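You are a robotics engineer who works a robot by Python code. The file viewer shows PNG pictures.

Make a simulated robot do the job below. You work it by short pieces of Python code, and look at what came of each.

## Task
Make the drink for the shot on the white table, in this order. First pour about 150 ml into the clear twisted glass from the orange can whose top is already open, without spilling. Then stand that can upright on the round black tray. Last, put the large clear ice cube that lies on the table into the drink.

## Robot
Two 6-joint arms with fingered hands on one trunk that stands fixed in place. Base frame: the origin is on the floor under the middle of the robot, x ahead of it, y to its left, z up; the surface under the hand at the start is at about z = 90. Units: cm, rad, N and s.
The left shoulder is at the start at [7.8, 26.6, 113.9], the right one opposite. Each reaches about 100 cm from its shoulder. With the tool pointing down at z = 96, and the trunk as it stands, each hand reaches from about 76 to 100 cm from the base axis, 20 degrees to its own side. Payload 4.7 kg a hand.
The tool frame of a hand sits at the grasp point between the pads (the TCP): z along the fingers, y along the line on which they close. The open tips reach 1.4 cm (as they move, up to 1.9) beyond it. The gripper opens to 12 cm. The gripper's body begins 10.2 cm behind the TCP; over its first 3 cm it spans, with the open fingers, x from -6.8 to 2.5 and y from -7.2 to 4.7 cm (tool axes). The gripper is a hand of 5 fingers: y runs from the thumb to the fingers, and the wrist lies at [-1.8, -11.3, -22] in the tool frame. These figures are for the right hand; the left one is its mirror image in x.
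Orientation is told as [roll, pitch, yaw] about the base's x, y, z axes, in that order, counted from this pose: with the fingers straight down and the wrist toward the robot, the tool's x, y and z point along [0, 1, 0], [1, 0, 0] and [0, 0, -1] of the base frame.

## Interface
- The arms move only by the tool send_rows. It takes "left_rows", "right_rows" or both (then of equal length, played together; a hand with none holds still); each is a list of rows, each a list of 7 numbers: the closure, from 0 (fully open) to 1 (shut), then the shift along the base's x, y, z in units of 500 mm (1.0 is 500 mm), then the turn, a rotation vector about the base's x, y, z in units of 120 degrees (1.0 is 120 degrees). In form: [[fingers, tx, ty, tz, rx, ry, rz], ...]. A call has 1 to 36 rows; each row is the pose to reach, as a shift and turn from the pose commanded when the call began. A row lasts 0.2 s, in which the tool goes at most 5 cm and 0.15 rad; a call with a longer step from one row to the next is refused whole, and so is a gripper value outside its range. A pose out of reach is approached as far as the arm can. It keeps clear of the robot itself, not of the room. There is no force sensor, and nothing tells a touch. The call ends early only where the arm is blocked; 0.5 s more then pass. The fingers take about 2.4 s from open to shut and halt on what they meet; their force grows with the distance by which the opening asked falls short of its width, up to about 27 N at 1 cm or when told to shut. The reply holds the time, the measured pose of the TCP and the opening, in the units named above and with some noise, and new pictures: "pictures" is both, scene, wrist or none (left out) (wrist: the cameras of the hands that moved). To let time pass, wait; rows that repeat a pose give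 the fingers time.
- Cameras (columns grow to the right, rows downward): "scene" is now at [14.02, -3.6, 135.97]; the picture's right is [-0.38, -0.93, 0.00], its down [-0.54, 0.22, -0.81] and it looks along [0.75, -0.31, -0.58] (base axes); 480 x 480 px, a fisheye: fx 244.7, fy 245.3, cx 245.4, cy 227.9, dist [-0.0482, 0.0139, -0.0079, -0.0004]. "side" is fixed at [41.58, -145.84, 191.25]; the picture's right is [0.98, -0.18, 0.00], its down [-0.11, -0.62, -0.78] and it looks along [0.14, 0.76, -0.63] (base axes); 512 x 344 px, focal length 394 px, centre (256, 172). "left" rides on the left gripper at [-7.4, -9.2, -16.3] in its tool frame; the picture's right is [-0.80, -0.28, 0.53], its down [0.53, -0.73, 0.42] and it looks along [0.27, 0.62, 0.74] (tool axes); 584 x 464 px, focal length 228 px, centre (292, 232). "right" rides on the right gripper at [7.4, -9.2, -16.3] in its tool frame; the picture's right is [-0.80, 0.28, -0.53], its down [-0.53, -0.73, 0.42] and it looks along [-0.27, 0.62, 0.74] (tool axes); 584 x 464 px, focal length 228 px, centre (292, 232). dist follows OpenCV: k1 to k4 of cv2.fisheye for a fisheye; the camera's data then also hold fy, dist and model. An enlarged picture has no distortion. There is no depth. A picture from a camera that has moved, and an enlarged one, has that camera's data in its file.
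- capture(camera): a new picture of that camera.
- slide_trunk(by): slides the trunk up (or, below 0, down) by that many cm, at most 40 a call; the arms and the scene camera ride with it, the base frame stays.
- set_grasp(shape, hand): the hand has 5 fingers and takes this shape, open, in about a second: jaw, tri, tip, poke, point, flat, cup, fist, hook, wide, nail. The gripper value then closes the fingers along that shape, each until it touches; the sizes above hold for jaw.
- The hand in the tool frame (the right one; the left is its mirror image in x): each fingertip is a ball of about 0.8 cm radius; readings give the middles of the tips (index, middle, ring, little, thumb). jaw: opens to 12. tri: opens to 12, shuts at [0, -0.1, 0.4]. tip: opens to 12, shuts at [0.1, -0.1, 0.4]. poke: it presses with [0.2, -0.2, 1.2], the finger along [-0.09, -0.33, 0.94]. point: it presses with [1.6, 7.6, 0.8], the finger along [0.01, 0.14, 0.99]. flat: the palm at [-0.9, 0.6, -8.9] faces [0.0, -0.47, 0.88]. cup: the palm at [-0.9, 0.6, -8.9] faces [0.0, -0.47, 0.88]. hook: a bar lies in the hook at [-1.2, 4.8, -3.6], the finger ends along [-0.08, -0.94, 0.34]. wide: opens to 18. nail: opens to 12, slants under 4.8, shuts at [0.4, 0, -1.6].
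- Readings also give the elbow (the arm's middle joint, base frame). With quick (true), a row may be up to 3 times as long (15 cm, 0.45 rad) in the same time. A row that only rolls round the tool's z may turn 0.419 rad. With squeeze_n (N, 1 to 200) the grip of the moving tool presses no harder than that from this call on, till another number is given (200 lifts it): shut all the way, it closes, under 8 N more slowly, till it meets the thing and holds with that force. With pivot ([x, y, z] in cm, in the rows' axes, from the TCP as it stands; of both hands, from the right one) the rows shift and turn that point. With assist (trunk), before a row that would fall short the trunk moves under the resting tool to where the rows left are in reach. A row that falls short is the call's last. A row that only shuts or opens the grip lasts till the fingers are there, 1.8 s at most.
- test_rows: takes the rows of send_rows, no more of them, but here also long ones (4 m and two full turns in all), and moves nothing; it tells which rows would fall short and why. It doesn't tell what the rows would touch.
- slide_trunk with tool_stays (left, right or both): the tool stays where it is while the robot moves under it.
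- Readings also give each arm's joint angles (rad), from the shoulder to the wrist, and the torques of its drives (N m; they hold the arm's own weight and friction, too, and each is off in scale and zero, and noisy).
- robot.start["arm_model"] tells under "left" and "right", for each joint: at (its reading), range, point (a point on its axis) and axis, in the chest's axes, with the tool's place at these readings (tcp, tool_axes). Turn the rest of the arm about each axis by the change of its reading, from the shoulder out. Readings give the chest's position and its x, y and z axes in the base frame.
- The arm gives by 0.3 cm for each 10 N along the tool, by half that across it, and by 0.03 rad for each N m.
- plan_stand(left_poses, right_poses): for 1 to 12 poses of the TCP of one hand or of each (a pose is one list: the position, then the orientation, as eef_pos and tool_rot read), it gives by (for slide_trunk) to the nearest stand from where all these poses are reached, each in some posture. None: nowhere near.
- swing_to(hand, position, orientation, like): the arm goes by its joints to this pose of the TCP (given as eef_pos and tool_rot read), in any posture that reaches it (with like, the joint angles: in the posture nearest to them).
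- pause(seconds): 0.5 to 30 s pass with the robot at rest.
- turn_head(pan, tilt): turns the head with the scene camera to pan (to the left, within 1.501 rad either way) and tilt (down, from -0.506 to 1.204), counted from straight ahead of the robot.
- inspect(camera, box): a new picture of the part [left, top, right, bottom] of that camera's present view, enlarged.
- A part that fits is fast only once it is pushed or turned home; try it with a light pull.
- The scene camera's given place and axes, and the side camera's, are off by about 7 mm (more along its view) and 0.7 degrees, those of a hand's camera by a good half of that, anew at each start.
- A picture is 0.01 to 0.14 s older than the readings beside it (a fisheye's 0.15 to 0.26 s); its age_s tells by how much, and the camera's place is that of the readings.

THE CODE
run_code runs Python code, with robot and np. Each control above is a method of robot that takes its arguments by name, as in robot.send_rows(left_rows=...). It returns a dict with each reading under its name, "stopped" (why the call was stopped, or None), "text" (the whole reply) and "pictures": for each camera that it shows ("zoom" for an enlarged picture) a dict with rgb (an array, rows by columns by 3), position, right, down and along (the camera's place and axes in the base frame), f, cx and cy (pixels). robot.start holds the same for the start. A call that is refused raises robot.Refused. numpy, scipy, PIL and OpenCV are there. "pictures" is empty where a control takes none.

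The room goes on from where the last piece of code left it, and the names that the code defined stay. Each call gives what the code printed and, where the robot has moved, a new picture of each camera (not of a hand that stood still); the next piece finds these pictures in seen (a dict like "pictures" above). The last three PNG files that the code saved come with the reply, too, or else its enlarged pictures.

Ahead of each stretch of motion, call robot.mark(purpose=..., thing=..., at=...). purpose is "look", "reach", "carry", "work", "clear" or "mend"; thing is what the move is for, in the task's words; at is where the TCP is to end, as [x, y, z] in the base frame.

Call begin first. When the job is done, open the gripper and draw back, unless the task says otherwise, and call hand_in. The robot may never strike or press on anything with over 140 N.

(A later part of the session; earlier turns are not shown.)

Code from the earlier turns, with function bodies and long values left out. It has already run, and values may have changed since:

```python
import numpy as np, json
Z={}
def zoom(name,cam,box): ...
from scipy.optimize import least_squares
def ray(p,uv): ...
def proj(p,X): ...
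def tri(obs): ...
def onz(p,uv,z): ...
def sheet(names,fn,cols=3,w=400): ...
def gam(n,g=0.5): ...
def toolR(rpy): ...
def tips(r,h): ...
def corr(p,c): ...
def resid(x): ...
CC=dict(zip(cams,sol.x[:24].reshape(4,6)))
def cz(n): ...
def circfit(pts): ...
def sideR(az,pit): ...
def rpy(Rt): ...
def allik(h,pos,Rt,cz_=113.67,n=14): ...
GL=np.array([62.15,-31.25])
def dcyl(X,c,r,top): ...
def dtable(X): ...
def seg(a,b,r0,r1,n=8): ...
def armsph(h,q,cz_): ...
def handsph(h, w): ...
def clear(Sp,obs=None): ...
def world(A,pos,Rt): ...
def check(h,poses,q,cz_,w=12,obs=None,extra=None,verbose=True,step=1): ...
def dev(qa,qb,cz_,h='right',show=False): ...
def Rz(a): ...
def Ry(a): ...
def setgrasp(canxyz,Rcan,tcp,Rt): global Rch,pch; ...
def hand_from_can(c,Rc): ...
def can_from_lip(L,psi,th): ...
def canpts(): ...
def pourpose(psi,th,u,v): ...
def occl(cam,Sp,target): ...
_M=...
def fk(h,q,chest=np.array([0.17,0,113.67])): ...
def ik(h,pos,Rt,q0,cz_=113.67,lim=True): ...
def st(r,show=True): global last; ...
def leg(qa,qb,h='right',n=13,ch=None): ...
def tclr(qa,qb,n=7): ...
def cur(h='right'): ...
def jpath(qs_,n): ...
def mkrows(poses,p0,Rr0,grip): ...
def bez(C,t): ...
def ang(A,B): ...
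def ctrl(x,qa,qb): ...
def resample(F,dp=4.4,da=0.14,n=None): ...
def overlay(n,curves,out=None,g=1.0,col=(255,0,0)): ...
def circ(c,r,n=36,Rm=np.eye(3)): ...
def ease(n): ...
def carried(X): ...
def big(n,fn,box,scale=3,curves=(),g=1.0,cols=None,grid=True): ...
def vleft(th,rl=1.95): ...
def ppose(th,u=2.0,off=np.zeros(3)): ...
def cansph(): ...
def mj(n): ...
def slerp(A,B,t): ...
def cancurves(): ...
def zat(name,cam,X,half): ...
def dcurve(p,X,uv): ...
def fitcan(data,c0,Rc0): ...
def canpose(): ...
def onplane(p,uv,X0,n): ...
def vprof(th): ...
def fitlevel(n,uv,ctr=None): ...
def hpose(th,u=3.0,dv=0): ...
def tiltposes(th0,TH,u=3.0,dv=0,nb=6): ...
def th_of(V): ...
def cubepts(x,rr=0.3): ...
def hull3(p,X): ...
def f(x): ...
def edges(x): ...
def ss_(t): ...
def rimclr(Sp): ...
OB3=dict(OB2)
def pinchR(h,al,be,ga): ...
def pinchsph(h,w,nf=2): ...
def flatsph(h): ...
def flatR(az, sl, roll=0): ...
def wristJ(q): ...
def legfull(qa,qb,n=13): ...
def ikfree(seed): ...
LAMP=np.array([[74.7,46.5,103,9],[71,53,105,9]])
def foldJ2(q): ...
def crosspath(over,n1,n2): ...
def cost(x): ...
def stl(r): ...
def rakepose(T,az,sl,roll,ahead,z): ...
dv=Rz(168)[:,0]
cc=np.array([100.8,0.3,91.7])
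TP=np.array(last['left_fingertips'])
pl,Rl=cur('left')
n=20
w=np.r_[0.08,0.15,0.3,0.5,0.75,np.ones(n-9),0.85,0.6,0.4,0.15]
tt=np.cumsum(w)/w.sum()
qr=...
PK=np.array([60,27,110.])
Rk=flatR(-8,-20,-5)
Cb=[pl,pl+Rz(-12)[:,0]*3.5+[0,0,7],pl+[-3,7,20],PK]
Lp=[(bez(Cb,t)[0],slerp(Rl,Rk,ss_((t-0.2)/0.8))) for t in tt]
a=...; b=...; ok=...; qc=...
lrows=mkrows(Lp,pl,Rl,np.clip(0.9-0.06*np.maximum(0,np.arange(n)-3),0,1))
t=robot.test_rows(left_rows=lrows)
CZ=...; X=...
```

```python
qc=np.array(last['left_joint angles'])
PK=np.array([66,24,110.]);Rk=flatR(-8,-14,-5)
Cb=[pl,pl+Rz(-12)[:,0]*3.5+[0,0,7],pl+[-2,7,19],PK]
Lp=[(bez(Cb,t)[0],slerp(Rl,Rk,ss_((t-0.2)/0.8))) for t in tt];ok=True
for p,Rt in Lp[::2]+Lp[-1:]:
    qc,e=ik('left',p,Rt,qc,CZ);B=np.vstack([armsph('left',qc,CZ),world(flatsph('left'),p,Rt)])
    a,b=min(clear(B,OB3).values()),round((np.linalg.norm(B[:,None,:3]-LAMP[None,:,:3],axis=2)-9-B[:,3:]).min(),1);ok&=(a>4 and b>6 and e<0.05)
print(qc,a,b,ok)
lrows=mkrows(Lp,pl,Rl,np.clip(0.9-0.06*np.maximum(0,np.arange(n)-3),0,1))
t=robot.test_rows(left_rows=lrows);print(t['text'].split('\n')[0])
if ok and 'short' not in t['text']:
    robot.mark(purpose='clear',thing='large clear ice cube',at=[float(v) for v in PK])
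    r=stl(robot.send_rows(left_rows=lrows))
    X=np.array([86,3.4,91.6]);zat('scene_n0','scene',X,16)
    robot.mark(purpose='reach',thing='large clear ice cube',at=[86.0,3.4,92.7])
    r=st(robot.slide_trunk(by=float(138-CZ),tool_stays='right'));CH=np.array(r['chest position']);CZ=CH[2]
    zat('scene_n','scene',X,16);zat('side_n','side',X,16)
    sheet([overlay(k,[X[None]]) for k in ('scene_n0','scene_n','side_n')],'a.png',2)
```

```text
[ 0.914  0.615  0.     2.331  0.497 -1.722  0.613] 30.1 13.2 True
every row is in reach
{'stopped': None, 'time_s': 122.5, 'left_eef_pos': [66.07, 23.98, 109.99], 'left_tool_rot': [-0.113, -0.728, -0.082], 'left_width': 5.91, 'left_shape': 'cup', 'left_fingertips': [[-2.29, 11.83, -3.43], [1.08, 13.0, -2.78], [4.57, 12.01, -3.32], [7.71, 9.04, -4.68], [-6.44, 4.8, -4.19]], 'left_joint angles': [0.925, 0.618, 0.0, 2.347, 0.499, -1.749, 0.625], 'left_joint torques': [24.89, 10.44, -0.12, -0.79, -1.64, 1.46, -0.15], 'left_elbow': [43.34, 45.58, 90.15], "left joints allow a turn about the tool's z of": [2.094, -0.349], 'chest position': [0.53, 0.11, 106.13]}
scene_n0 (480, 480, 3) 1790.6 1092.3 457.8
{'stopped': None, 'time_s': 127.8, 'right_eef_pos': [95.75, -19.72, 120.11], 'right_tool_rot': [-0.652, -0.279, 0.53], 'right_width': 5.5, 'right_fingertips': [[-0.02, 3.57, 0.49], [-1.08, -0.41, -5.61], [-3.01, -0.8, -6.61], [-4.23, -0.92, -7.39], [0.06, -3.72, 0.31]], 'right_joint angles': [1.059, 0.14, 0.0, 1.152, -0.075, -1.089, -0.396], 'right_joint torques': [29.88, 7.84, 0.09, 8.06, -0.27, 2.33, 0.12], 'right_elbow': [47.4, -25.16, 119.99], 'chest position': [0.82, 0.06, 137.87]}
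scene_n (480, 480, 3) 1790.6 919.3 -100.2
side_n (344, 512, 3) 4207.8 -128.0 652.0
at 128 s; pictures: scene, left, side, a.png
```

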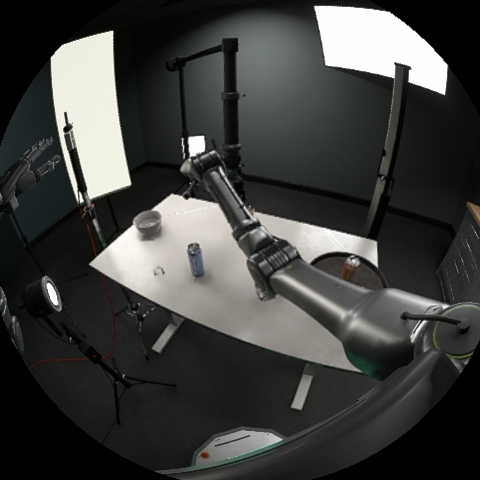

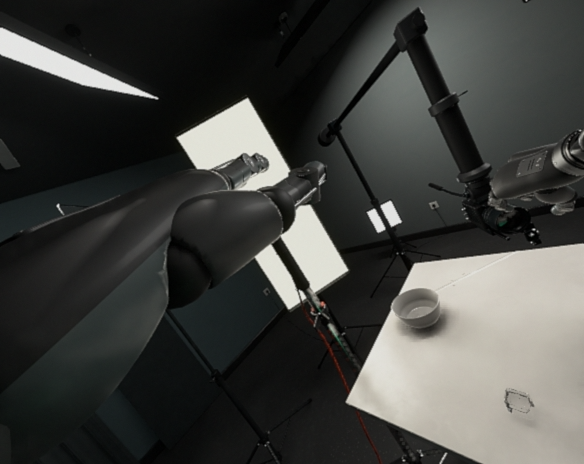

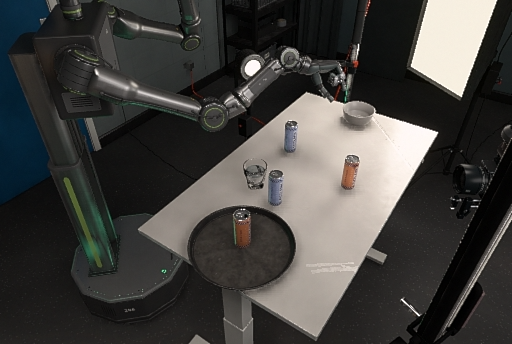

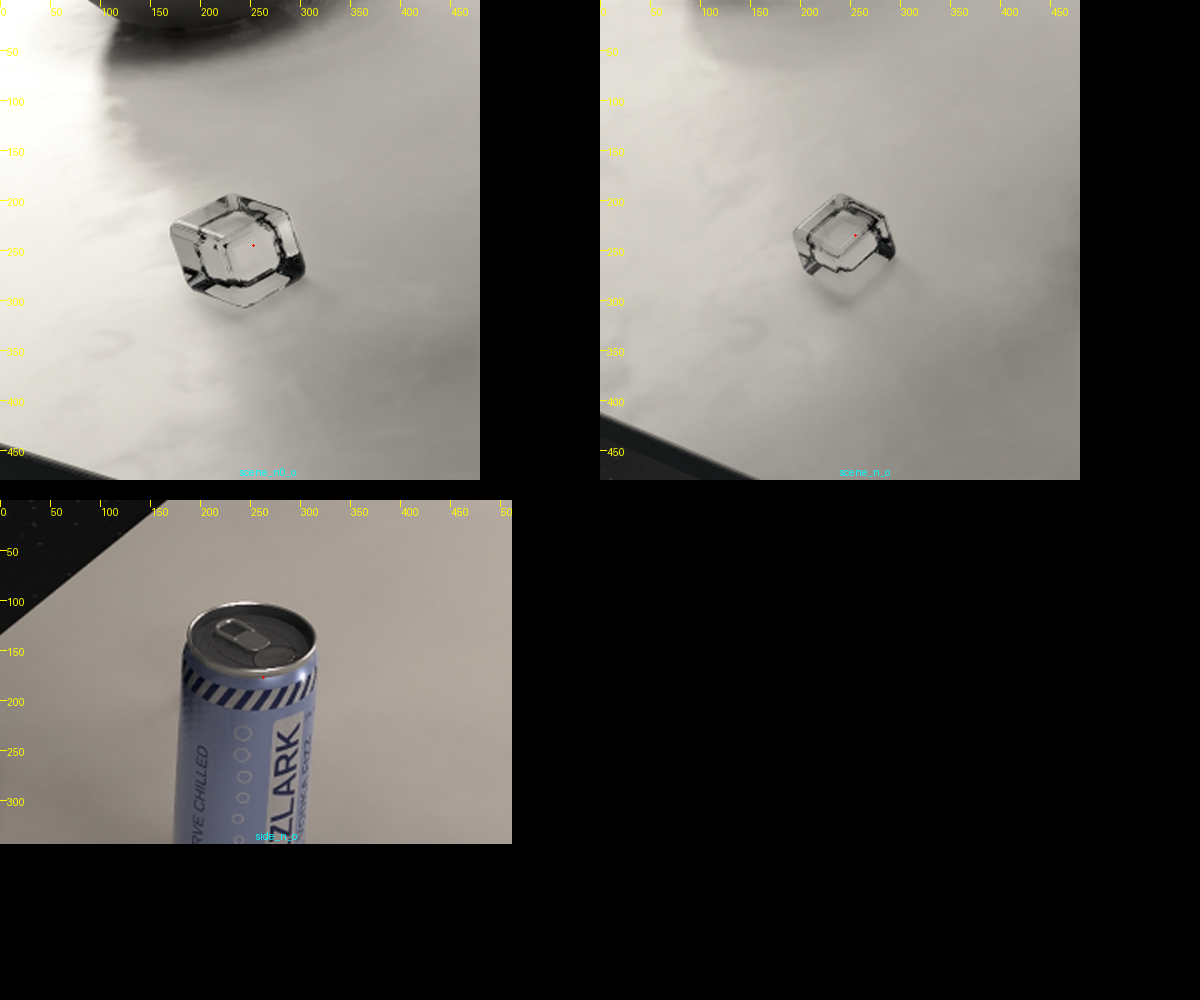

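```python
zat('left_n','left',np.array([85.7,3.7,91.6]),26)
icedata=[('scene_n0',[(263,200),(299,238),(276,292),(216,297),(177,258),(200,208)]),('scene_n',[(265,200),(292,232),(198,252),(215,210)])]
best=min([least_squares(f,[85.7,3.7,a,3.25],diff_step=1e-4) for a in (10,30,50)],key=lambda s:s.cost);ICE4=best.x;print(ICE4,best.fun.round(2))
Rp=pinchR('right',ICE4[2],10,3);IC=np.r_[ICE4[:2],92.3]
HOV=IC-Rp@np.array([0.02,-0.08,0.4])-Rp[:,2]*5.0
p0,Rr0=cur();qc=np.array(last['right_joint angles'])
tt=ease(16);poses=[(bez([p0,p0+[-3,10,-2],HOV+[1,-2,11],HOV],t)[0],slerp(Rr0,Rp,min(1,t*1.15))) for t in tt]
qs=check('right',poses[::3],qc,CZ,w=5.5,obs=OB3)
rows=mkrows(poses,p0,Rr0,0.54);t=robot.test_rows(right_rows=rows);print(t['text'].split('\n')[0])
if 'short' not in t['text'] and 20<ICE4[2]<50:
    r=st(robot.send_rows(right_rows=rows));print(HOV)
    zat('right_o','right',IC-[0,0,0.7],45);zat('left_o','left',IC+[0,0,2],45);zat('side_o','side',IC+[0,0,8],25)
    sheet([overlay('right_o',[edges(ICE4)]),overlay('left_n',[edges(ICE4)]),overlay('left_o',[edges(ICE4),tips(last,'right')],g=0.7),overlay('side_o',[tips(last,'right')],g=0.6)],'a.png',2)
```

```text
left_n (464, 584, 3) 2030.6 -1720.2 -1284.9
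[85.747  3.888 47.377  3.289] [ 0.05 -0.05  0.05  0.11 -0.11  0.04 -0.02 -0.05 -0.04  0.05]
0 [ 95.6 -19.4 120. ] [ 1.07  0.14  0.    1.11 -0.07 -1.07 -0.39] 0.0 {'B1': 18.9, 'B2': 21.9, 'closed': 20.3, 'glass': 17.9, 'tray': 26.7, 'bowl': 31.1, 'placed': 28.6, 'table': 23.6}
1 [ 94.1 -14.9 118.6] [ 1.08  0.09  0.    1.11 -0.01 -1.13 -0.42] 0.0 {'B1': 15.6, 'B2': 22.8, 'closed': 23.0, 'glass': 18.1, 'tray': 27.7, 'bowl': 28.5, 'placed': 30.2, 'table': 23.7}
2 [ 90.8  -7.3 114.4] [ 1.08  0.01  0.    1.08  0.07 -1.2  -0.44] 0.0 {'B1': 9.8, 'B2': 24.4, 'closed': 28.3, 'glass': 18.2, 'tray': 28.8, 'bowl': 24.6, 'placed': 32.8, 'table': 22.0}
3 [ 87.3  -0.2 107.4] [ 1.06 -0.06  0.    0.97  0.18 -1.19 -0.48] 0.0 {'B1': 6.2, 'B2': 26.2, 'closed': 34.4, 'glass': 18.6, 'tray': 29.9, 'bowl': 21.4, 'placed': 35.0, 'table': 15.2}
4 [ 85.4   3.6 100.6] [ 1.06 -0.09  0.    0.79  0.29 -1.09 -0.56] 0.0 {'B1': 7.4, 'B2': 27.2, 'closed': 36.5, 'glass': 19.0, 'tray': 30.7, 'bowl': 19.8, 'placed': 36.3, 'table': 8.5}
5 [84.9  4.4 97.6] [ 1.05 -0.11  0.    0.73  0.28 -1.01 -0.57] 0.0 {'B1': 8.0, 'B2': 27.6, 'closed': 36.6, 'glass': 18.5, 'tray': 30.7, 'bowl': 19.3, 'placed': 36.7, 'table': 5.5}
min {'B1': 6.2, 'B2': 21.9, 'closed': 20.3, 'glass': 17.9, 'tray': 26.7, 'bowl': 19.3, 'placed': 28.6, 'table': 5.5} max dq [0.018 0.082 0.    0.186 0.11  0.1   0.072]
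every row is in reach
{'stopped': None, 'time_s': 131.4, 'right_eef_pos': [85.04, 4.45, 97.82], 'right_tool_rot': [-0.175, -0.05, 0.829], 'right_width': 5.5, 'right_fingertips': [[-0.02, 3.57, 0.49], [-1.08, -0.41, -5.61], [-3.01, -0.8, -6.61], [-4.23, -0.92, -7.39], [0.06, -3.72, 0.31]], 'right_joint angles': [1.023, -0.119, 0.0, 0.792, 0.255, -1.052, -0.553], 'right_joint torques': [27.83, 1.12, -0.01, 8.38, 0.52, 1.81, 0.0], 'right_elbow': [43.94, -15.02, 117.13], "right joints allow a turn about the tool's z of": [1.396, -0.349], 'chest position': [0.64, 0.17, 137.86]}
[84.935  4.36  97.618]
right_o (464, 584, 3) 1173.2 469.9 -103.1
left_o (464, 584, 3) 1173.2 -834.5 -587.7
side_o (344, 512, 3) 2693.0 6.8 595.3
at 131 s; pictures: scene, right, side, a.png
```

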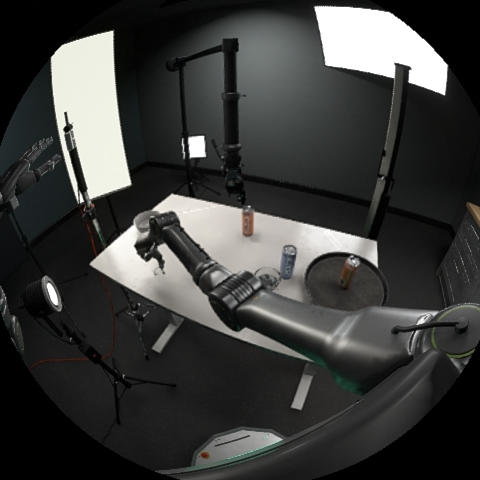

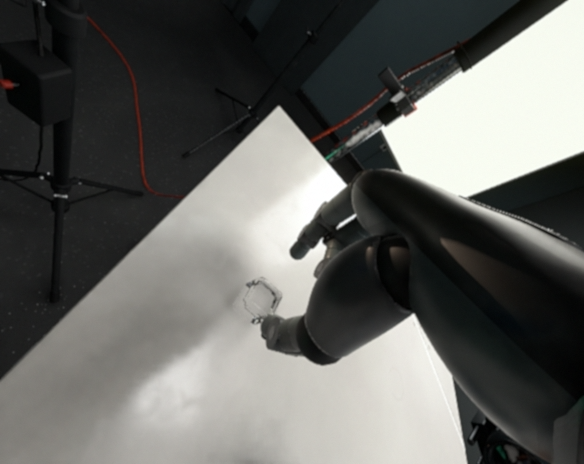

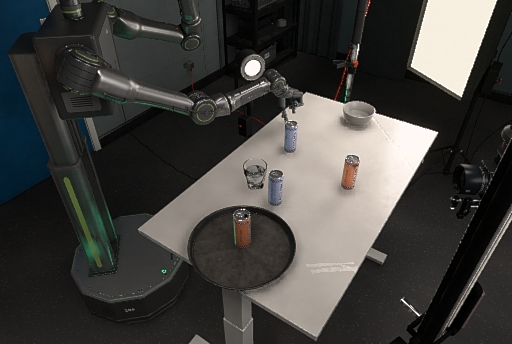

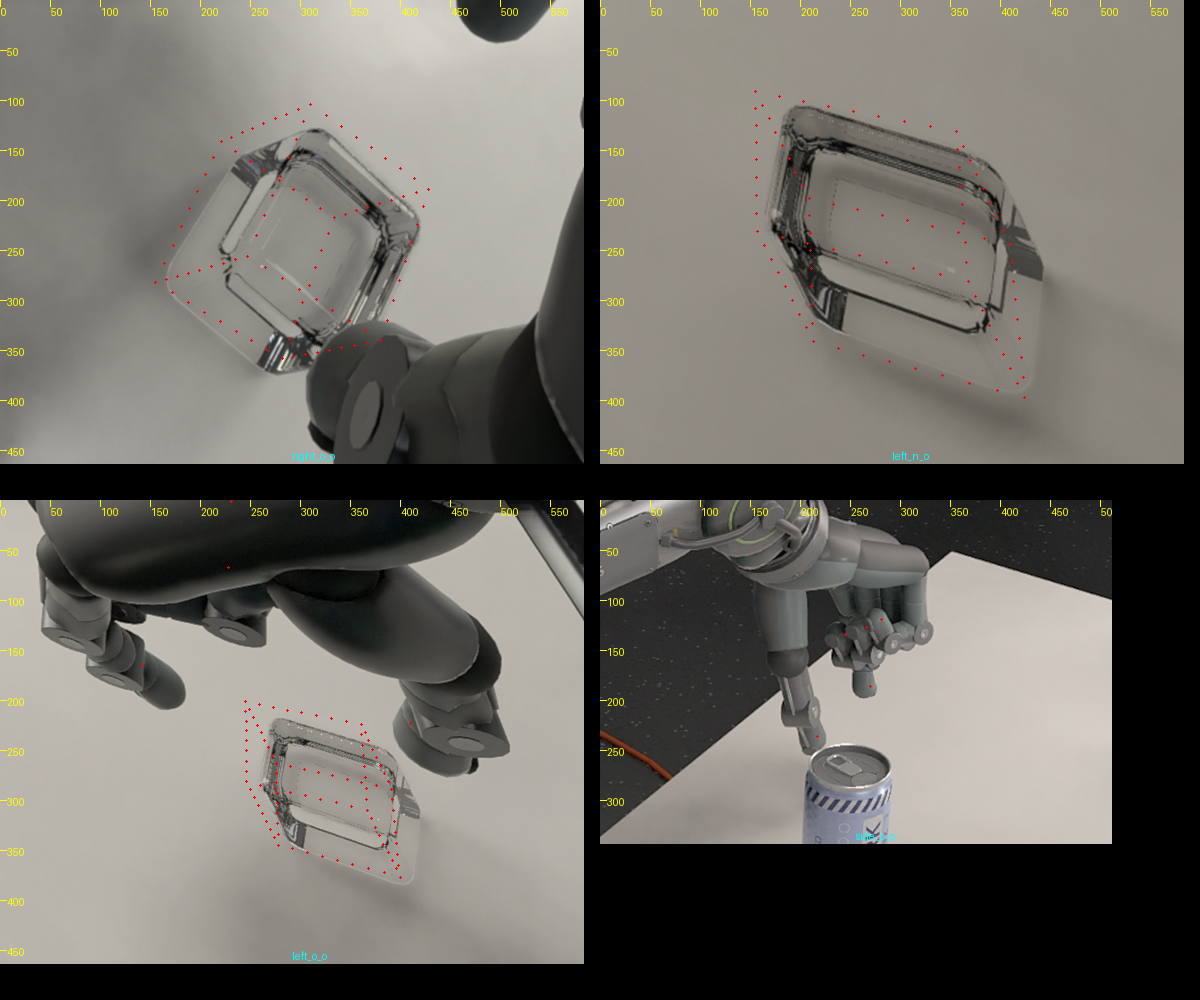

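```python
big('right_o','a.png',(130,90,470,410),3,[],g=1.0)
for dat in ([('right_o',[(258,150),(295,132),(345,146),(392,186),(410,252),(392,295),(195,322),(238,356),(182,238),(215,185)])],[('left_n',[(240,115),(340,141),(418,215),(440,300),(433,360),(280,353),(370,382),(193,282),(169,200),(179,140)])]):
    icedata=dat;s=least_squares(f,[85.7,3.6,38,3.25],diff_step=1e-4);print(s.x,s.fun.round(2))
    if dat[0][0]=='right_o': ICE5=s.x
    else: yawL=s.x[2]
sheet([overlay('right_o',[edges(ICE5)])],'b.png',1)
```

```text
[85.554  3.559 40.479  3.351] [ 0.05 -0.01 -0.03 -0.06  0.05  0.03 -0.03 -0.03  0.01  0.03]
[85.478  3.721 39.975  3.356] [ 0.08  0.01 -0.03 -0.05 -0.    0.02  0.08 -0.04 -0.01 -0.03]
at 131 s; pictures: a.png, b.png
```

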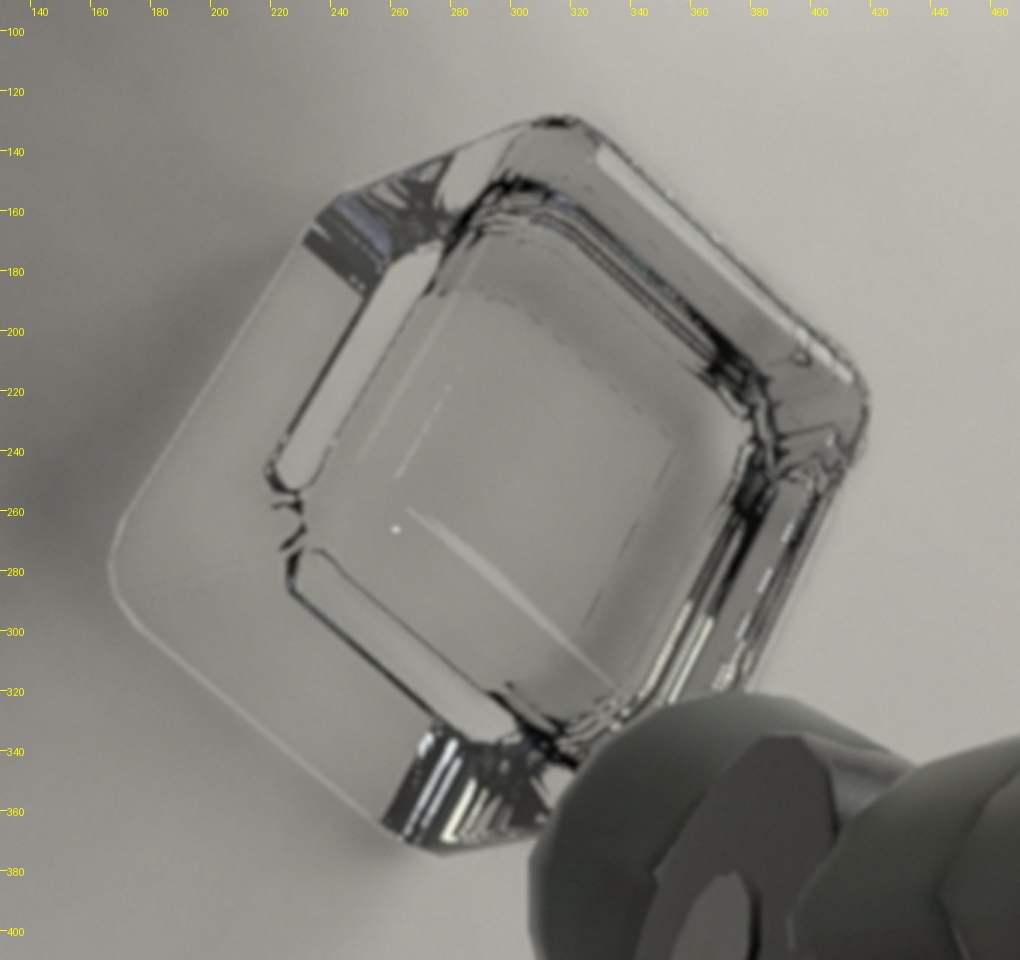

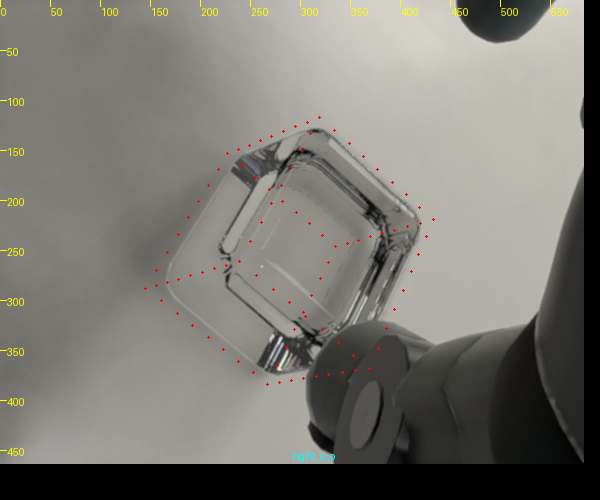

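```python
Rp=pinchR('right',40.3,9,3);IC=np.array([85.54,3.59,92.25])
PG=IC-Rp@np.array([0.02,-0.08,0.4]);p0,Rr0=cur()
MID=PG-Rp[:,2]*3.0
tt=np.linspace(0,1,13)[1:];tt=1-(1-ss_(tt))**1.3
poses=[(bez([p0,MID,PG],t)[0],slerp(Rr0,Rp,min(1,t*2))) for t in tt]
r=st(robot.send_rows(right_rows=mkrows(poses,p0,Rr0,0.54)));print(PG,tips(last,'right')[[0,4]])
zat('right_o','right',IC-[0,0,0.3],65);zat('scene_o','scene',IC+[0,0,1],18)
sheet([overlay('right_o',[edges(ICE5),tips(last,'right')]),overlay('scene_o',[tips(last,'right')],g=0.7)],'a.png',2)
```

```text
{'stopped': None, 'time_s': 134.9, 'right_eef_pos': [85.48, 3.66, 92.66], 'right_tool_rot': [-0.161, -0.05, 0.717], 'right_width': 5.5, 'right_fingertips': [[-0.02, 3.57, 0.49], [-1.08, -0.41, -5.61], [-3.01, -0.8, -6.61], [-4.23, -0.92, -7.39], [0.06, -3.72, 0.31]], 'right_joint angles': [1.019, -0.126, 0.0, 0.644, 0.192, -0.892, -0.45], 'right_joint torques': [27.89, 1.01, 0.06, 9.28, 0.27, 1.62, 0.13], 'right_elbow': [43.49, -14.58, 116.73], "right joints allow a turn about the tool's z of": [1.047, -0.175], 'chest position': [0.63, 0.17, 137.86]}
[85.557  3.661 92.652] [[88.25   5.945 92.359]
 [82.685  1.236 92.159]]
right_o (464, 584, 3) 810.4 316.9 46.8
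scene_o (480, 480, 3) 1790.6 928.8 -86.2
at 135 s; pictures: scene, right, side, a.png
```

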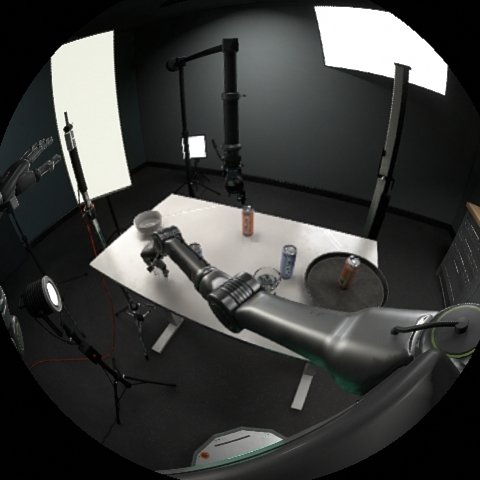

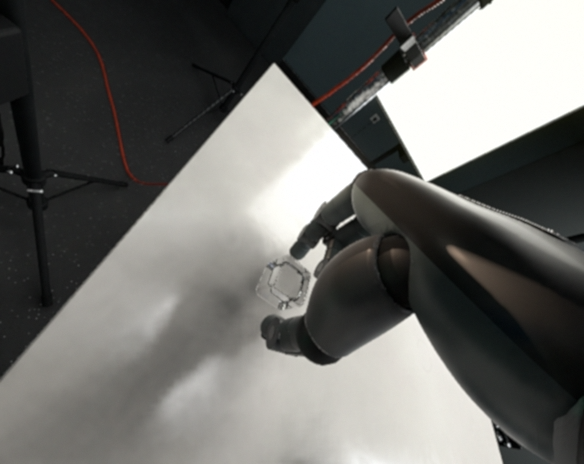

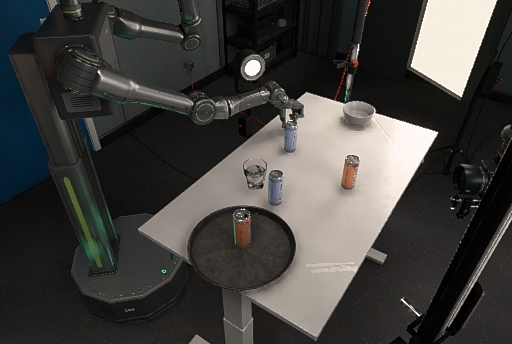

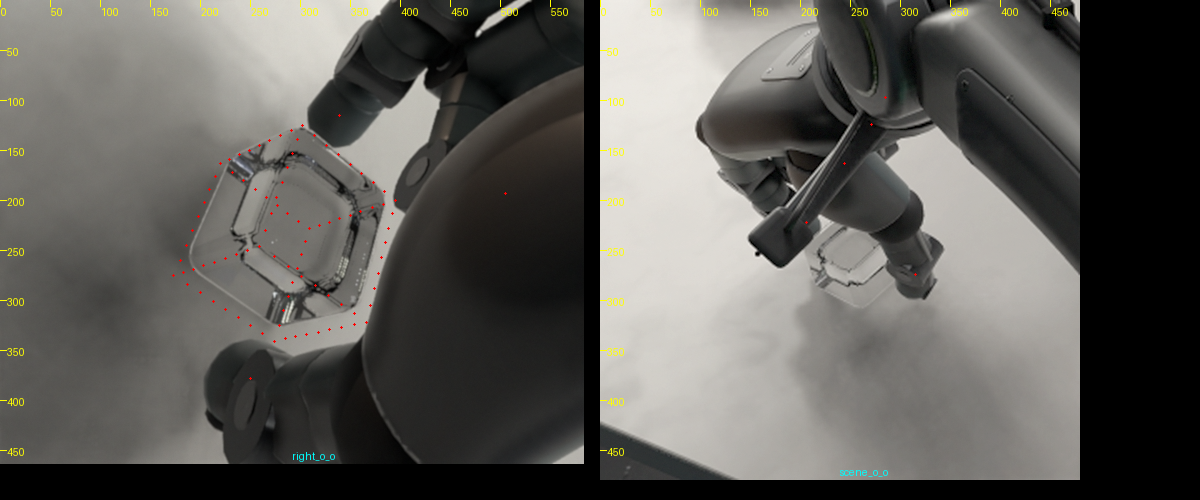

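```python
r=st(robot.send_rows(right_rows=[[1.0,0,0,0,0,0,0]],squeeze_n=7));print(tips(last,'right')[[0,4]])
zat('right_o','right',IC-[0,0,0.3],65);zat('scene_o','scene',IC+[0,0,1],18)
sheet([overlay('right_o',[edges(ICE5),tips(last,'right')]),overlay('scene_o',[tips(last,'right')],g=0.7)],'a.png',2)
```

```text
{'stopped': None, 'time_s': 136.8, 'right_eef_pos': [85.45, 3.69, 92.7], 'right_tool_rot': [-0.161, -0.05, 0.715], 'right_width': 3.32, 'right_fingertips': [[-0.01, 2.29, 0.45], [-0.95, -0.38, -6.39], [-2.94, -0.84, -7.18], [-4.27, -0.79, -7.99], [-0.05, -2.7, 0.31]], 'right_joint angles': [1.019, -0.127, 0.0, 0.649, 0.19, -0.895, -0.449], 'right_joint torques': [28.15, 0.99, 0.17, 9.05, 0.34, 1.78, 0.06], 'right_elbow': [43.49, -14.58, 116.73], "right joints allow a turn about the tool's z of": [1.047, -0.175], 'chest position': [0.64, 0.17, 137.86]}
[[87.247  5.142 92.372]
 [83.49   1.857 92.267]]
right_o (464, 584, 3) 810.4 316.9 46.8
scene_o (480, 480, 3) 1790.6 928.8 -86.2
at 137 s; pictures: scene, right, side, a.png
```

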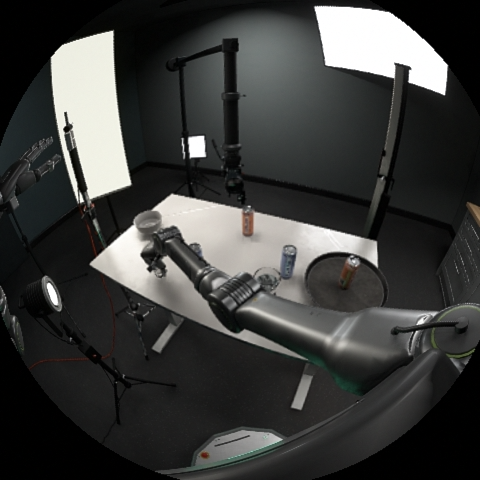

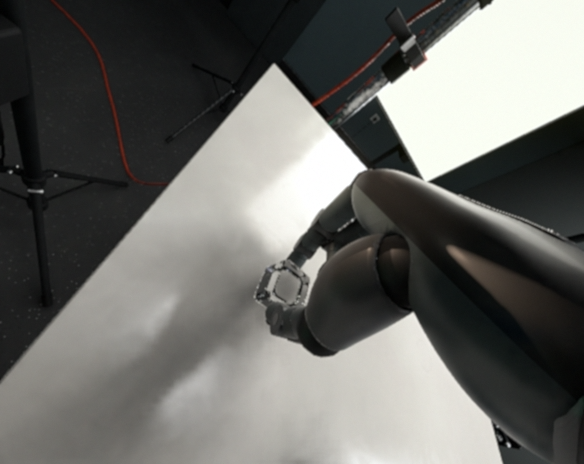

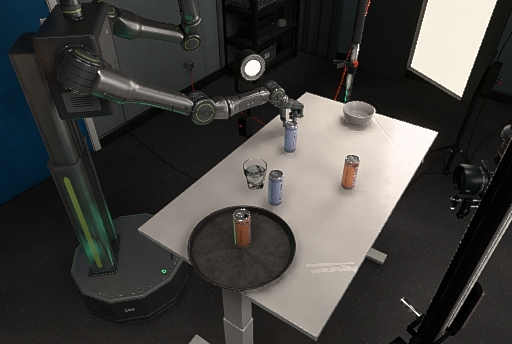

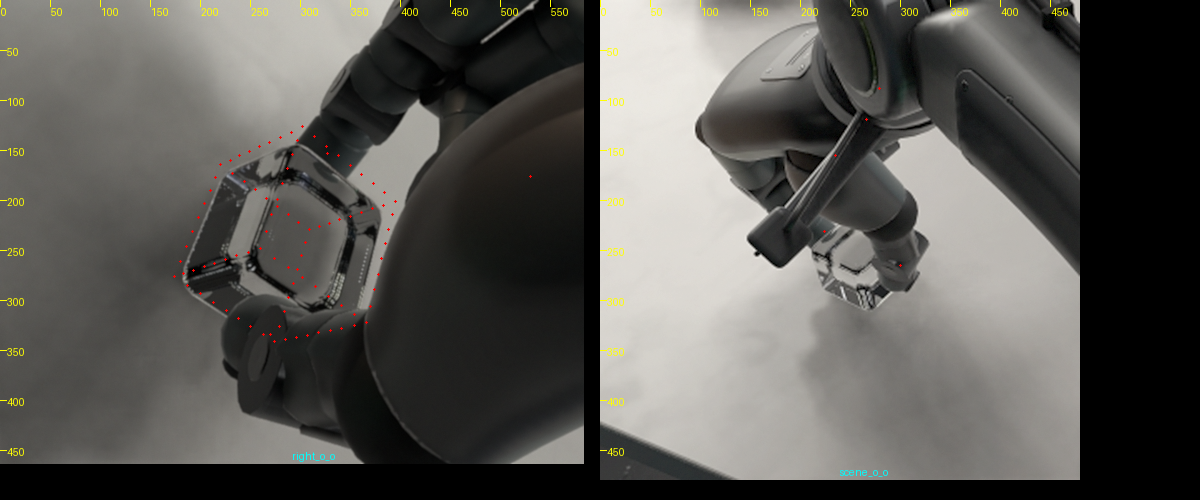

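```python
p0,Rr0=cur();pI,RI=p0.copy(),Rr0.copy()
robot.mark(purpose='carry',thing='large clear ice cube into the drink',at=[float(GL[0]),float(GL[1]),99.6])
zoom('right_q0','right',[240,235,330,325])
r=st(robot.send_rows(right_rows=mkrows([(p0+[0,0,2.5*t],Rr0) for t in ease(5)],p0,Rr0,1.0),squeeze_n=9))
zoom('right_q1','right',[240,235,330,325]);zat('scene_o','scene',IC+[0,0,2],18)
sheet(['right_q0','right_q1','scene_o'],'a.png',2)
```

```text
right_q0 (464, 584, 3) 1173.2 328.1 -15.5
{'stopped': None, 'time_s': 138.2, 'right_eef_pos': [85.23, 3.6, 95.1], 'right_tool_rot': [-0.161, -0.05, 0.715], 'right_width': 3.09, 'right_fingertips': [[0.02, 2.21, 0.54], [-1.0, -0.32, -6.99], [-3.02, -0.54, -7.82], [-4.37, -0.72, -8.42], [-0.08, -2.58, 0.39]], 'right_joint angles': [1.009, -0.126, 0.0, 0.742, 0.18, -0.979, -0.435], 'right_joint torques': [29.03, 2.12, 0.23, 8.99, 0.33, 1.67, 0.1], 'right_elbow': [43.36, -14.93, 116.35], "right joints allow a turn about the tool's z of": [1.222, -0.349], 'chest position': [0.64, 0.17, 137.86]}
right_q1 (464, 584, 3) 1173.2 328.1 -15.5
scene_o (480, 480, 3) 1790.6 928.3 -69.7
at 138 s; pictures: scene, right, side, a.png
```

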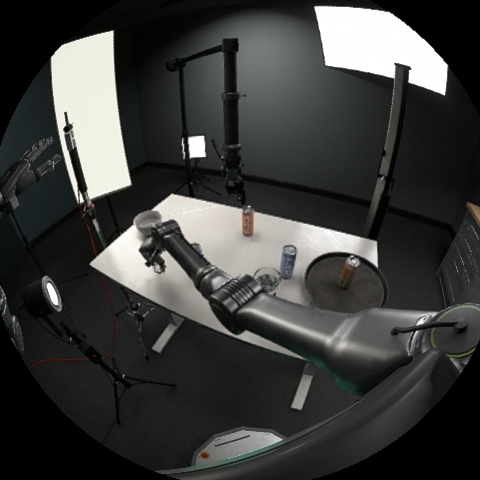

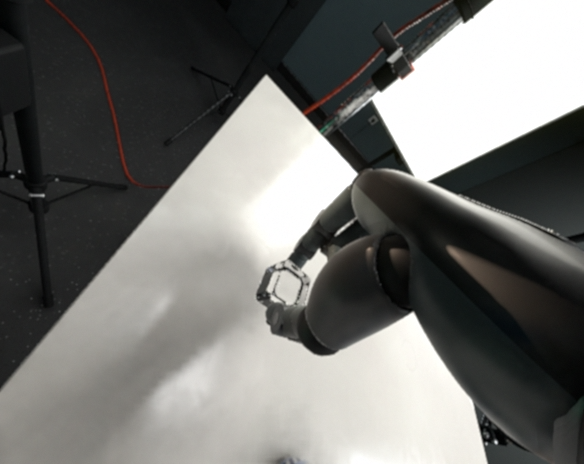

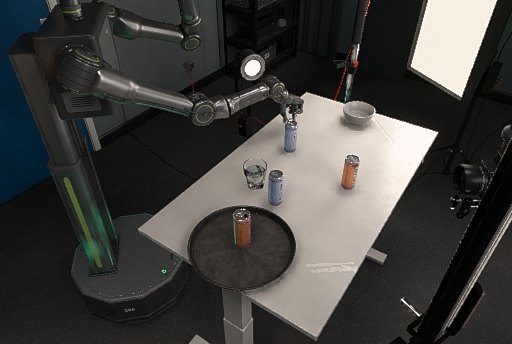

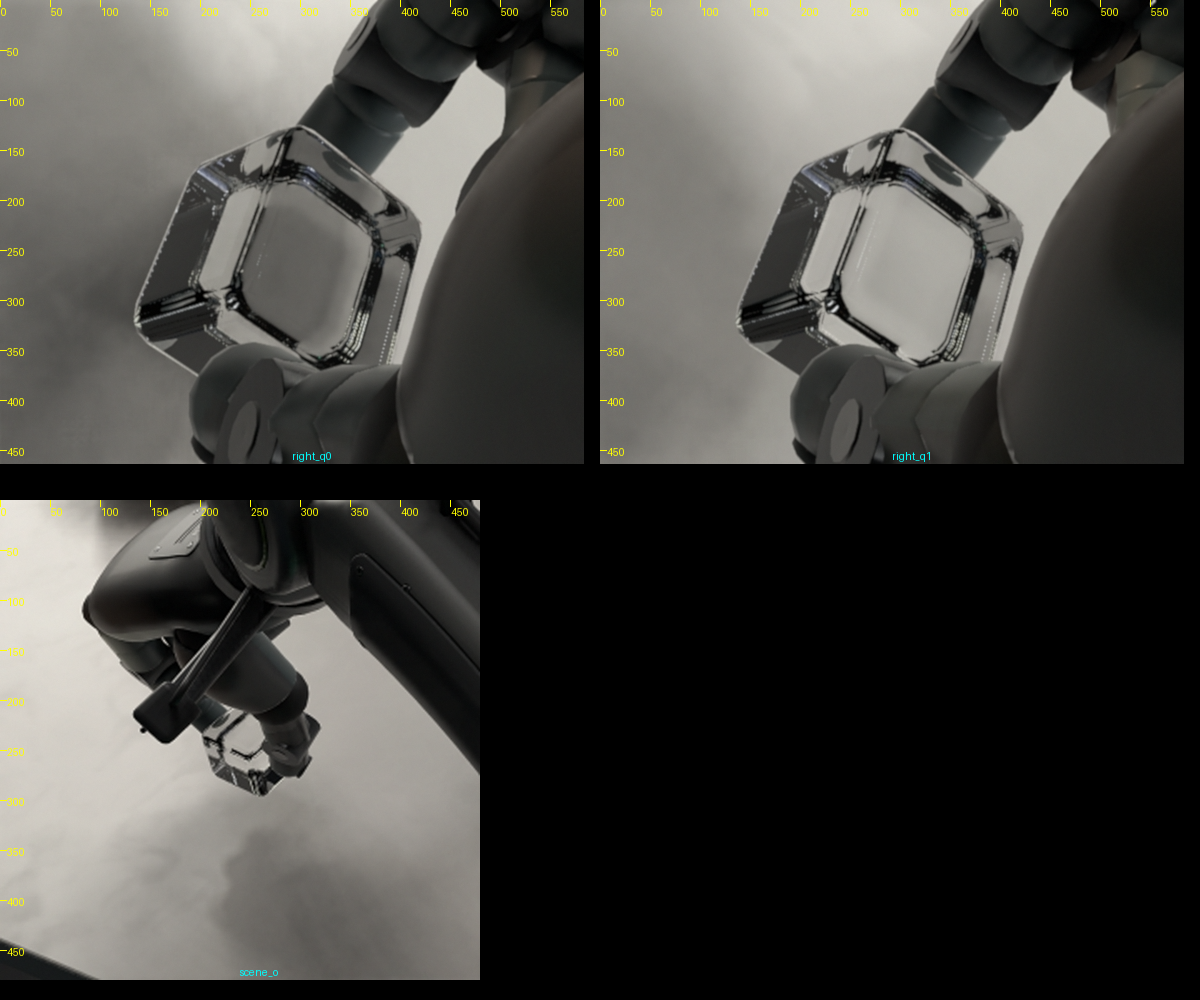

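```python
import inspect as _i
p0,R0=cur()
zat('scene_c1','scene',p0+np.array([0,0,3]),40)
zat('side_c1','side',p0+np.array([0,0,3]),29)
zat('right_c1','right',p0,70)
sheet(['scene_c1','side_c1','right_c1'],'a.png',3)
q0=np.array(last['right_joint angles'])
print(_M['right'][5])
for al in [0,10,20,30,40]:
  for be in [0,5,9,15]:
    Rt=pinchR('right',al,be,3)
    pos=np.array([GL[0],GL[1],99.7])
    q=q0.copy()
    for t in np.linspace(0,1,12):
        q,e=ik('right',p0*(1-t)+pos*t,slerp(R0,Rt,t),q,CZ)
    c=clear(np.vstack([armsph('right',q,CZ)]),OB3)
    print(al,be,q.round(2),round(e,2),c)
```

```text
scene_c1 (480, 480, 3) 1158.4 722.4 61.6
side_c1 (344, 512, 3) 2339.7 48.4 510.1
right_c1 (464, 584, 3) 754.2 301.9 63.0
[[-1.152  2.967]
 [-0.401  2.566]
 [ 0.     0.   ]
 [ 0.035  2.513]
 [-2.862  2.862]
 [-2.007  2.007]
 [-3.002  3.002]]
0 0 [ 0.33  0.34  0.    2.04  0.26 -1.65  0.23] 0.0 {'B1': 29.2, 'B2': 13.3, 'closed': 37.4, 'glass': 11.9, 'tray': 12.0, 'bowl': 65.1, 'placed': 20.6, 'table': 4.1}
0 5 [ 0.34  0.28  0.    2.05  0.14 -1.68  0.15] 0.0 {'B1': 28.5, 'B2': 14.0, 'closed': 37.7, 'glass': 12.0, 'tray': 12.6, 'bowl': 64.5, 'placed': 22.3, 'table': 4.1}
0 9 [ 0.35  0.23  0.    2.05  0.04 -1.7   0.07] 0.0 {'B1': 27.9, 'B2': 14.5, 'closed': 37.8, 'glass': 12.0, 'tray': 13.3, 'bowl': 64.0, 'placed': 23.8, 'table': 4.2}
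0 15 [ 0.35  0.16  0.    2.05 -0.11 -1.7  -0.04] 0.0 {'B1': 27.0, 'B2': 15.3, 'closed': 38.1, 'glass': 11.9, 'tray': 14.9, 'bowl': 63.2, 'placed': 26.2, 'table': 4.2}
10 0 [ 0.33  0.4   0.    2.01  0.43 -1.59  0.12] 0.0 {'B1': 29.7, 'B2': 12.5, 'closed': 36.9, 'glass': 11.9, 'tray': 11.6, 'bowl': 65.4, 'placed': 18.7, 'table': 4.6}
10 5 [ 0.34  0.35  0.    2.04  0.32 -1.63  0.05] 0.0 {'B1': 29.1, 'B2': 13.3, 'closed': 37.3, 'glass': 12.0, 'tray': 11.9, 'bowl': 64.9, 'placed': 20.3, 'table': 4.1}
10 9 [ 0.34  0.3   0.    2.05  0.22 -1.65 -0.02] 0.0 {'B1': 28.6, 'B2': 13.9, 'closed': 37.6, 'glass': 12.0, 'tray': 12.4, 'bowl': 64.6, 'placed': 21.7, 'table': 4.0}
10 15 [ 0.34  0.23  0.    2.06  0.07 -1.66 -0.12] 0.0 {'B1': 27.9, 'B2': 14.7, 'closed': 38.1, 'glass': 11.9, 'tray': 13.6, 'bowl': 64.0, 'placed': 24.0, 'table': 4.1}
20 0 [ 0.34  0.46  0.    1.97  0.59 -1.54 -0.01] 0.0 {'B1': 30.0, 'B2': 11.7, 'closed': 36.2, 'glass': 11.9, 'tray': 11.3, 'bowl': 65.5, 'placed': 16.9, 'table': 5.5}
20 5 [ 0.34  0.41  0.    2.01  0.48 -1.58 -0.07] 0.0 {'B1': 29.5, 'B2': 12.5, 'closed': 36.8, 'glass': 12.0, 'tray': 11.6, 'bowl': 65.2, 'placed': 18.4, 'table': 4.7}
20 9 [ 0.33  0.37  0.    2.03  0.39 -1.6  -0.12] 0.0 {'B1': 29.2, 'B2': 13.2, 'closed': 37.2, 'glass': 12.0, 'tray': 11.8, 'bowl': 65.0, 'placed': 19.7, 'table': 4.2}
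20 15 [ 0.32  0.3   0.    2.06  0.25 -1.62 -0.21] 0.0 {'B1': 28.6, 'B2': 14.1, 'closed': 37.9, 'glass': 11.9, 'tray': 12.6, 'bowl': 64.7, 'placed': 21.9, 'table': 3.9}
30 0 [ 0.35  0.5   0.    1.92  0.75 -1.51 -0.17] 0.0 {'B1': 30.1, 'B2': 10.9, 'closed': 35.3, 'glass': 11.9, 'tray': 11.1, 'bowl': 65.4, 'placed': 15.4, 'table': 6.4}
30 5 [ 0.34  0.46  0.    1.96  0.65 -1.54 -0.21] 0.0 {'B1': 29.8, 'B2': 11.8, 'closed': 36.1, 'glass': 12.0, 'tray': 11.2, 'bowl': 65.3, 'placed': 16.7, 'table': 5.7}
30 9 [ 0.33  0.43  0.    2.    0.56 -1.55 -0.25] 0.0 {'B1': 29.6, 'B2': 12.4, 'closed': 36.7, 'glass': 12.0, 'tray': 11.5, 'bowl': 65.2, 'placed': 17.9, 'table': 5.0}
30 15 [ 0.32  0.37  0.    2.04  0.43 -1.57 -0.32] 0.0 {'B1': 29.3, 'B2': 13.4, 'closed': 37.6, 'glass': 11.9, 'tray': 12.0, 'bowl': 65.2, 'placed': 19.8, 'table': 4.1}
40 0 [ 0.37  0.53  0.    1.86  0.89 -1.51 -0.33] 0.0 {'B1': 30.1, 'B2': 10.2, 'closed': 34.3, 'glass': 11.9, 'tray': 11.1, 'bowl': 65.0, 'placed': 14.0, 'table': 7.4}
40 5 [ 0.36  0.5   0.    1.91  0.8  -1.51 -0.36] 0.0 {'B1': 30.0, 'B2': 11.0, 'closed': 35.2, 'glass': 12.0, 'tray': 11.1, 'bowl': 65.2, 'placed': 15.2, 'table': 6.6}
40 9 [ 0.34  0.48  0.    1.95  0.72 -1.52 -0.39] 0.0 {'B1': 29.9, 'B2': 11.6, 'closed': 36.0, 'glass': 12.0, 'tray': 11.2, 'bowl': 65.3, 'placed': 16.2, 'table': 5.9}
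40 15 [ 0.32  0.43  0.    2.    0.61 -1.52 -0.45] 0.0 {'B1': 29.7, 'B2': 12.6, 'closed': 37.0, 'glass': 11.9, 'tray': 11.5, 'bowl': 65.5, 'placed': 17.9, 'table': 4.9}
at 138 s; pictures: a.png
```

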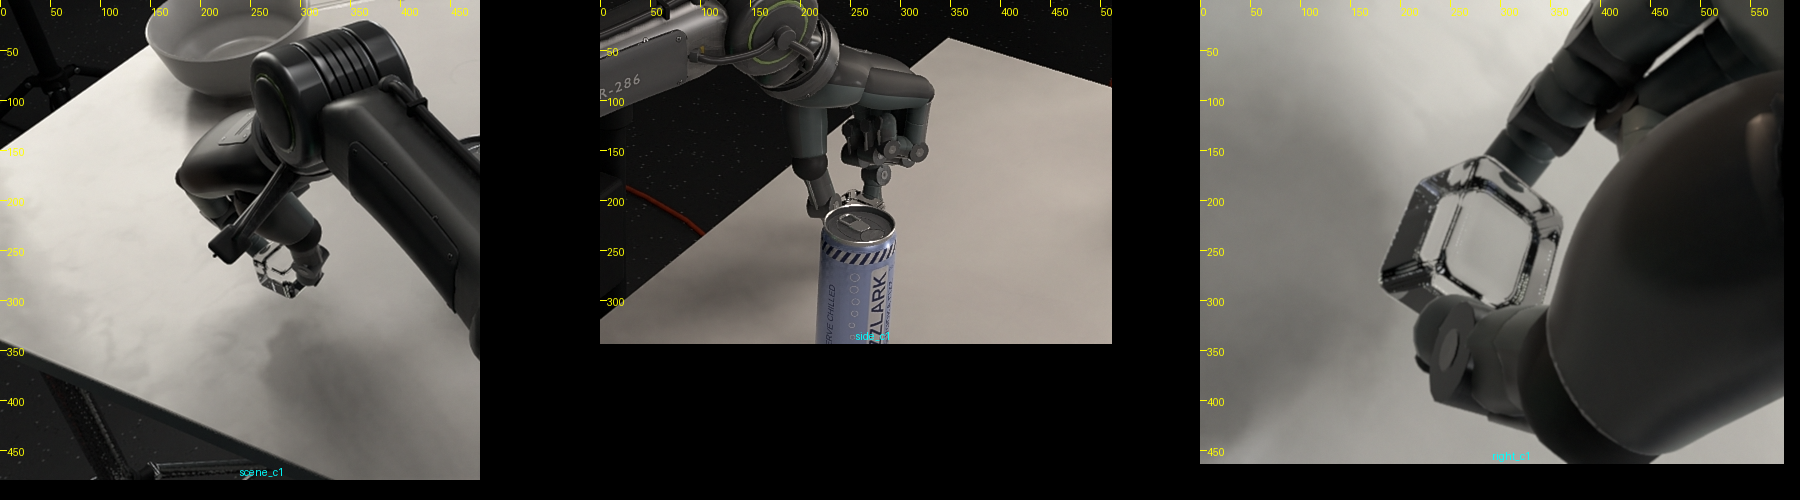

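```python
p0,R0=cur()
RG=pinchR('right',38,9,3)
mid=np.array([0,-0.19,0.7])
off=RG@mid
PG=np.array([GL[0]-off[0],GL[1]-off[1],103.6])
print(PG,off)
C=[p0,p0+np.array([-1,0,13]),np.array([79,-2,115]),np.array([65,-26,113]),PG+np.array([0,0,6]),PG]
tt=np.linspace(0,1,400);P=bez(C,tt);s=np.r_[0,np.cumsum(np.linalg.norm(np.diff(P,axis=0),axis=1))];print(s[-1])
n=24
u=ease(n)
ts=np.interp(u*s[-1],s,tt)
poses=[(bez(C,t)[0],slerp(R0,RG,a)) for t,a in zip(ts,u)]
cube=np.array([[0,-0.2,1.0,2.7]])
def tiphand(w):
    a=w/2+0.85
    L=[seg([0,a,.5],[0.3,a+2.2,-3.5],.95,1.1,5),seg([0.3,a+2.2,-3.5],[0.8,3.4,-7.8],1.1,1.3,4),seg([0,-a-.2,.4],[0,-4.9,-5],1.0,1.4,5)]
    return np.vstack(L)
qs=check('right',poses,np.array(last['right_joint angles']),CZ,w=3.1,obs=OB3,extra=np.vstack([cube,tiphand(3.1)]),step=2)
rows=mkrows(poses,p0,R0,1.0)
print(np.linalg.norm(np.diff(np.array([p0]+[p for p,_ in poses]),axis=0),axis=1).round(1))
print(robot.test_rows(right_rows=rows)['text'])
```

```text
[ 62.202 -31.068 103.6  ] [-0.052 -0.182 -0.7  ]
53.99774935384624
Traceback (most recent call last):
  File "code92", line 18, in <module>
    qs=check('right',poses,np.array(last['right_joint angles']),CZ,w=3.1,obs=OB3,extra=np.vstack([cube,tiphand(3.1)]),step=2)
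  File "code13", line 9, in check
    c=clear(np.vstack(Sp),obs)
  File "code12", line 29, in clear
    d={k:round(float((dcyl(Sp[:,:3],*v)-Sp[:,3]).min()),1) for k,v in obs.items()};d['table']=round(float((dtable(Sp[:,:3])-Sp[:,3]).min()),1);return d
                                                                                                           ~~~~~~^^^^^^^^^^
  File "code12", line 8, in dtable
    u=(X[:,:2]-P['nr'][:2])@ex;v=(X[:,:2]-P['nr'][:2])@ey
               ~^^^^^^
IndexError: only integers, slices (`:`), ellipsis (`...`), numpy.newaxis (`None`) and integer or boolean arrays are valid indices
at 138 s; pictures: none, as the robot has not moved
```

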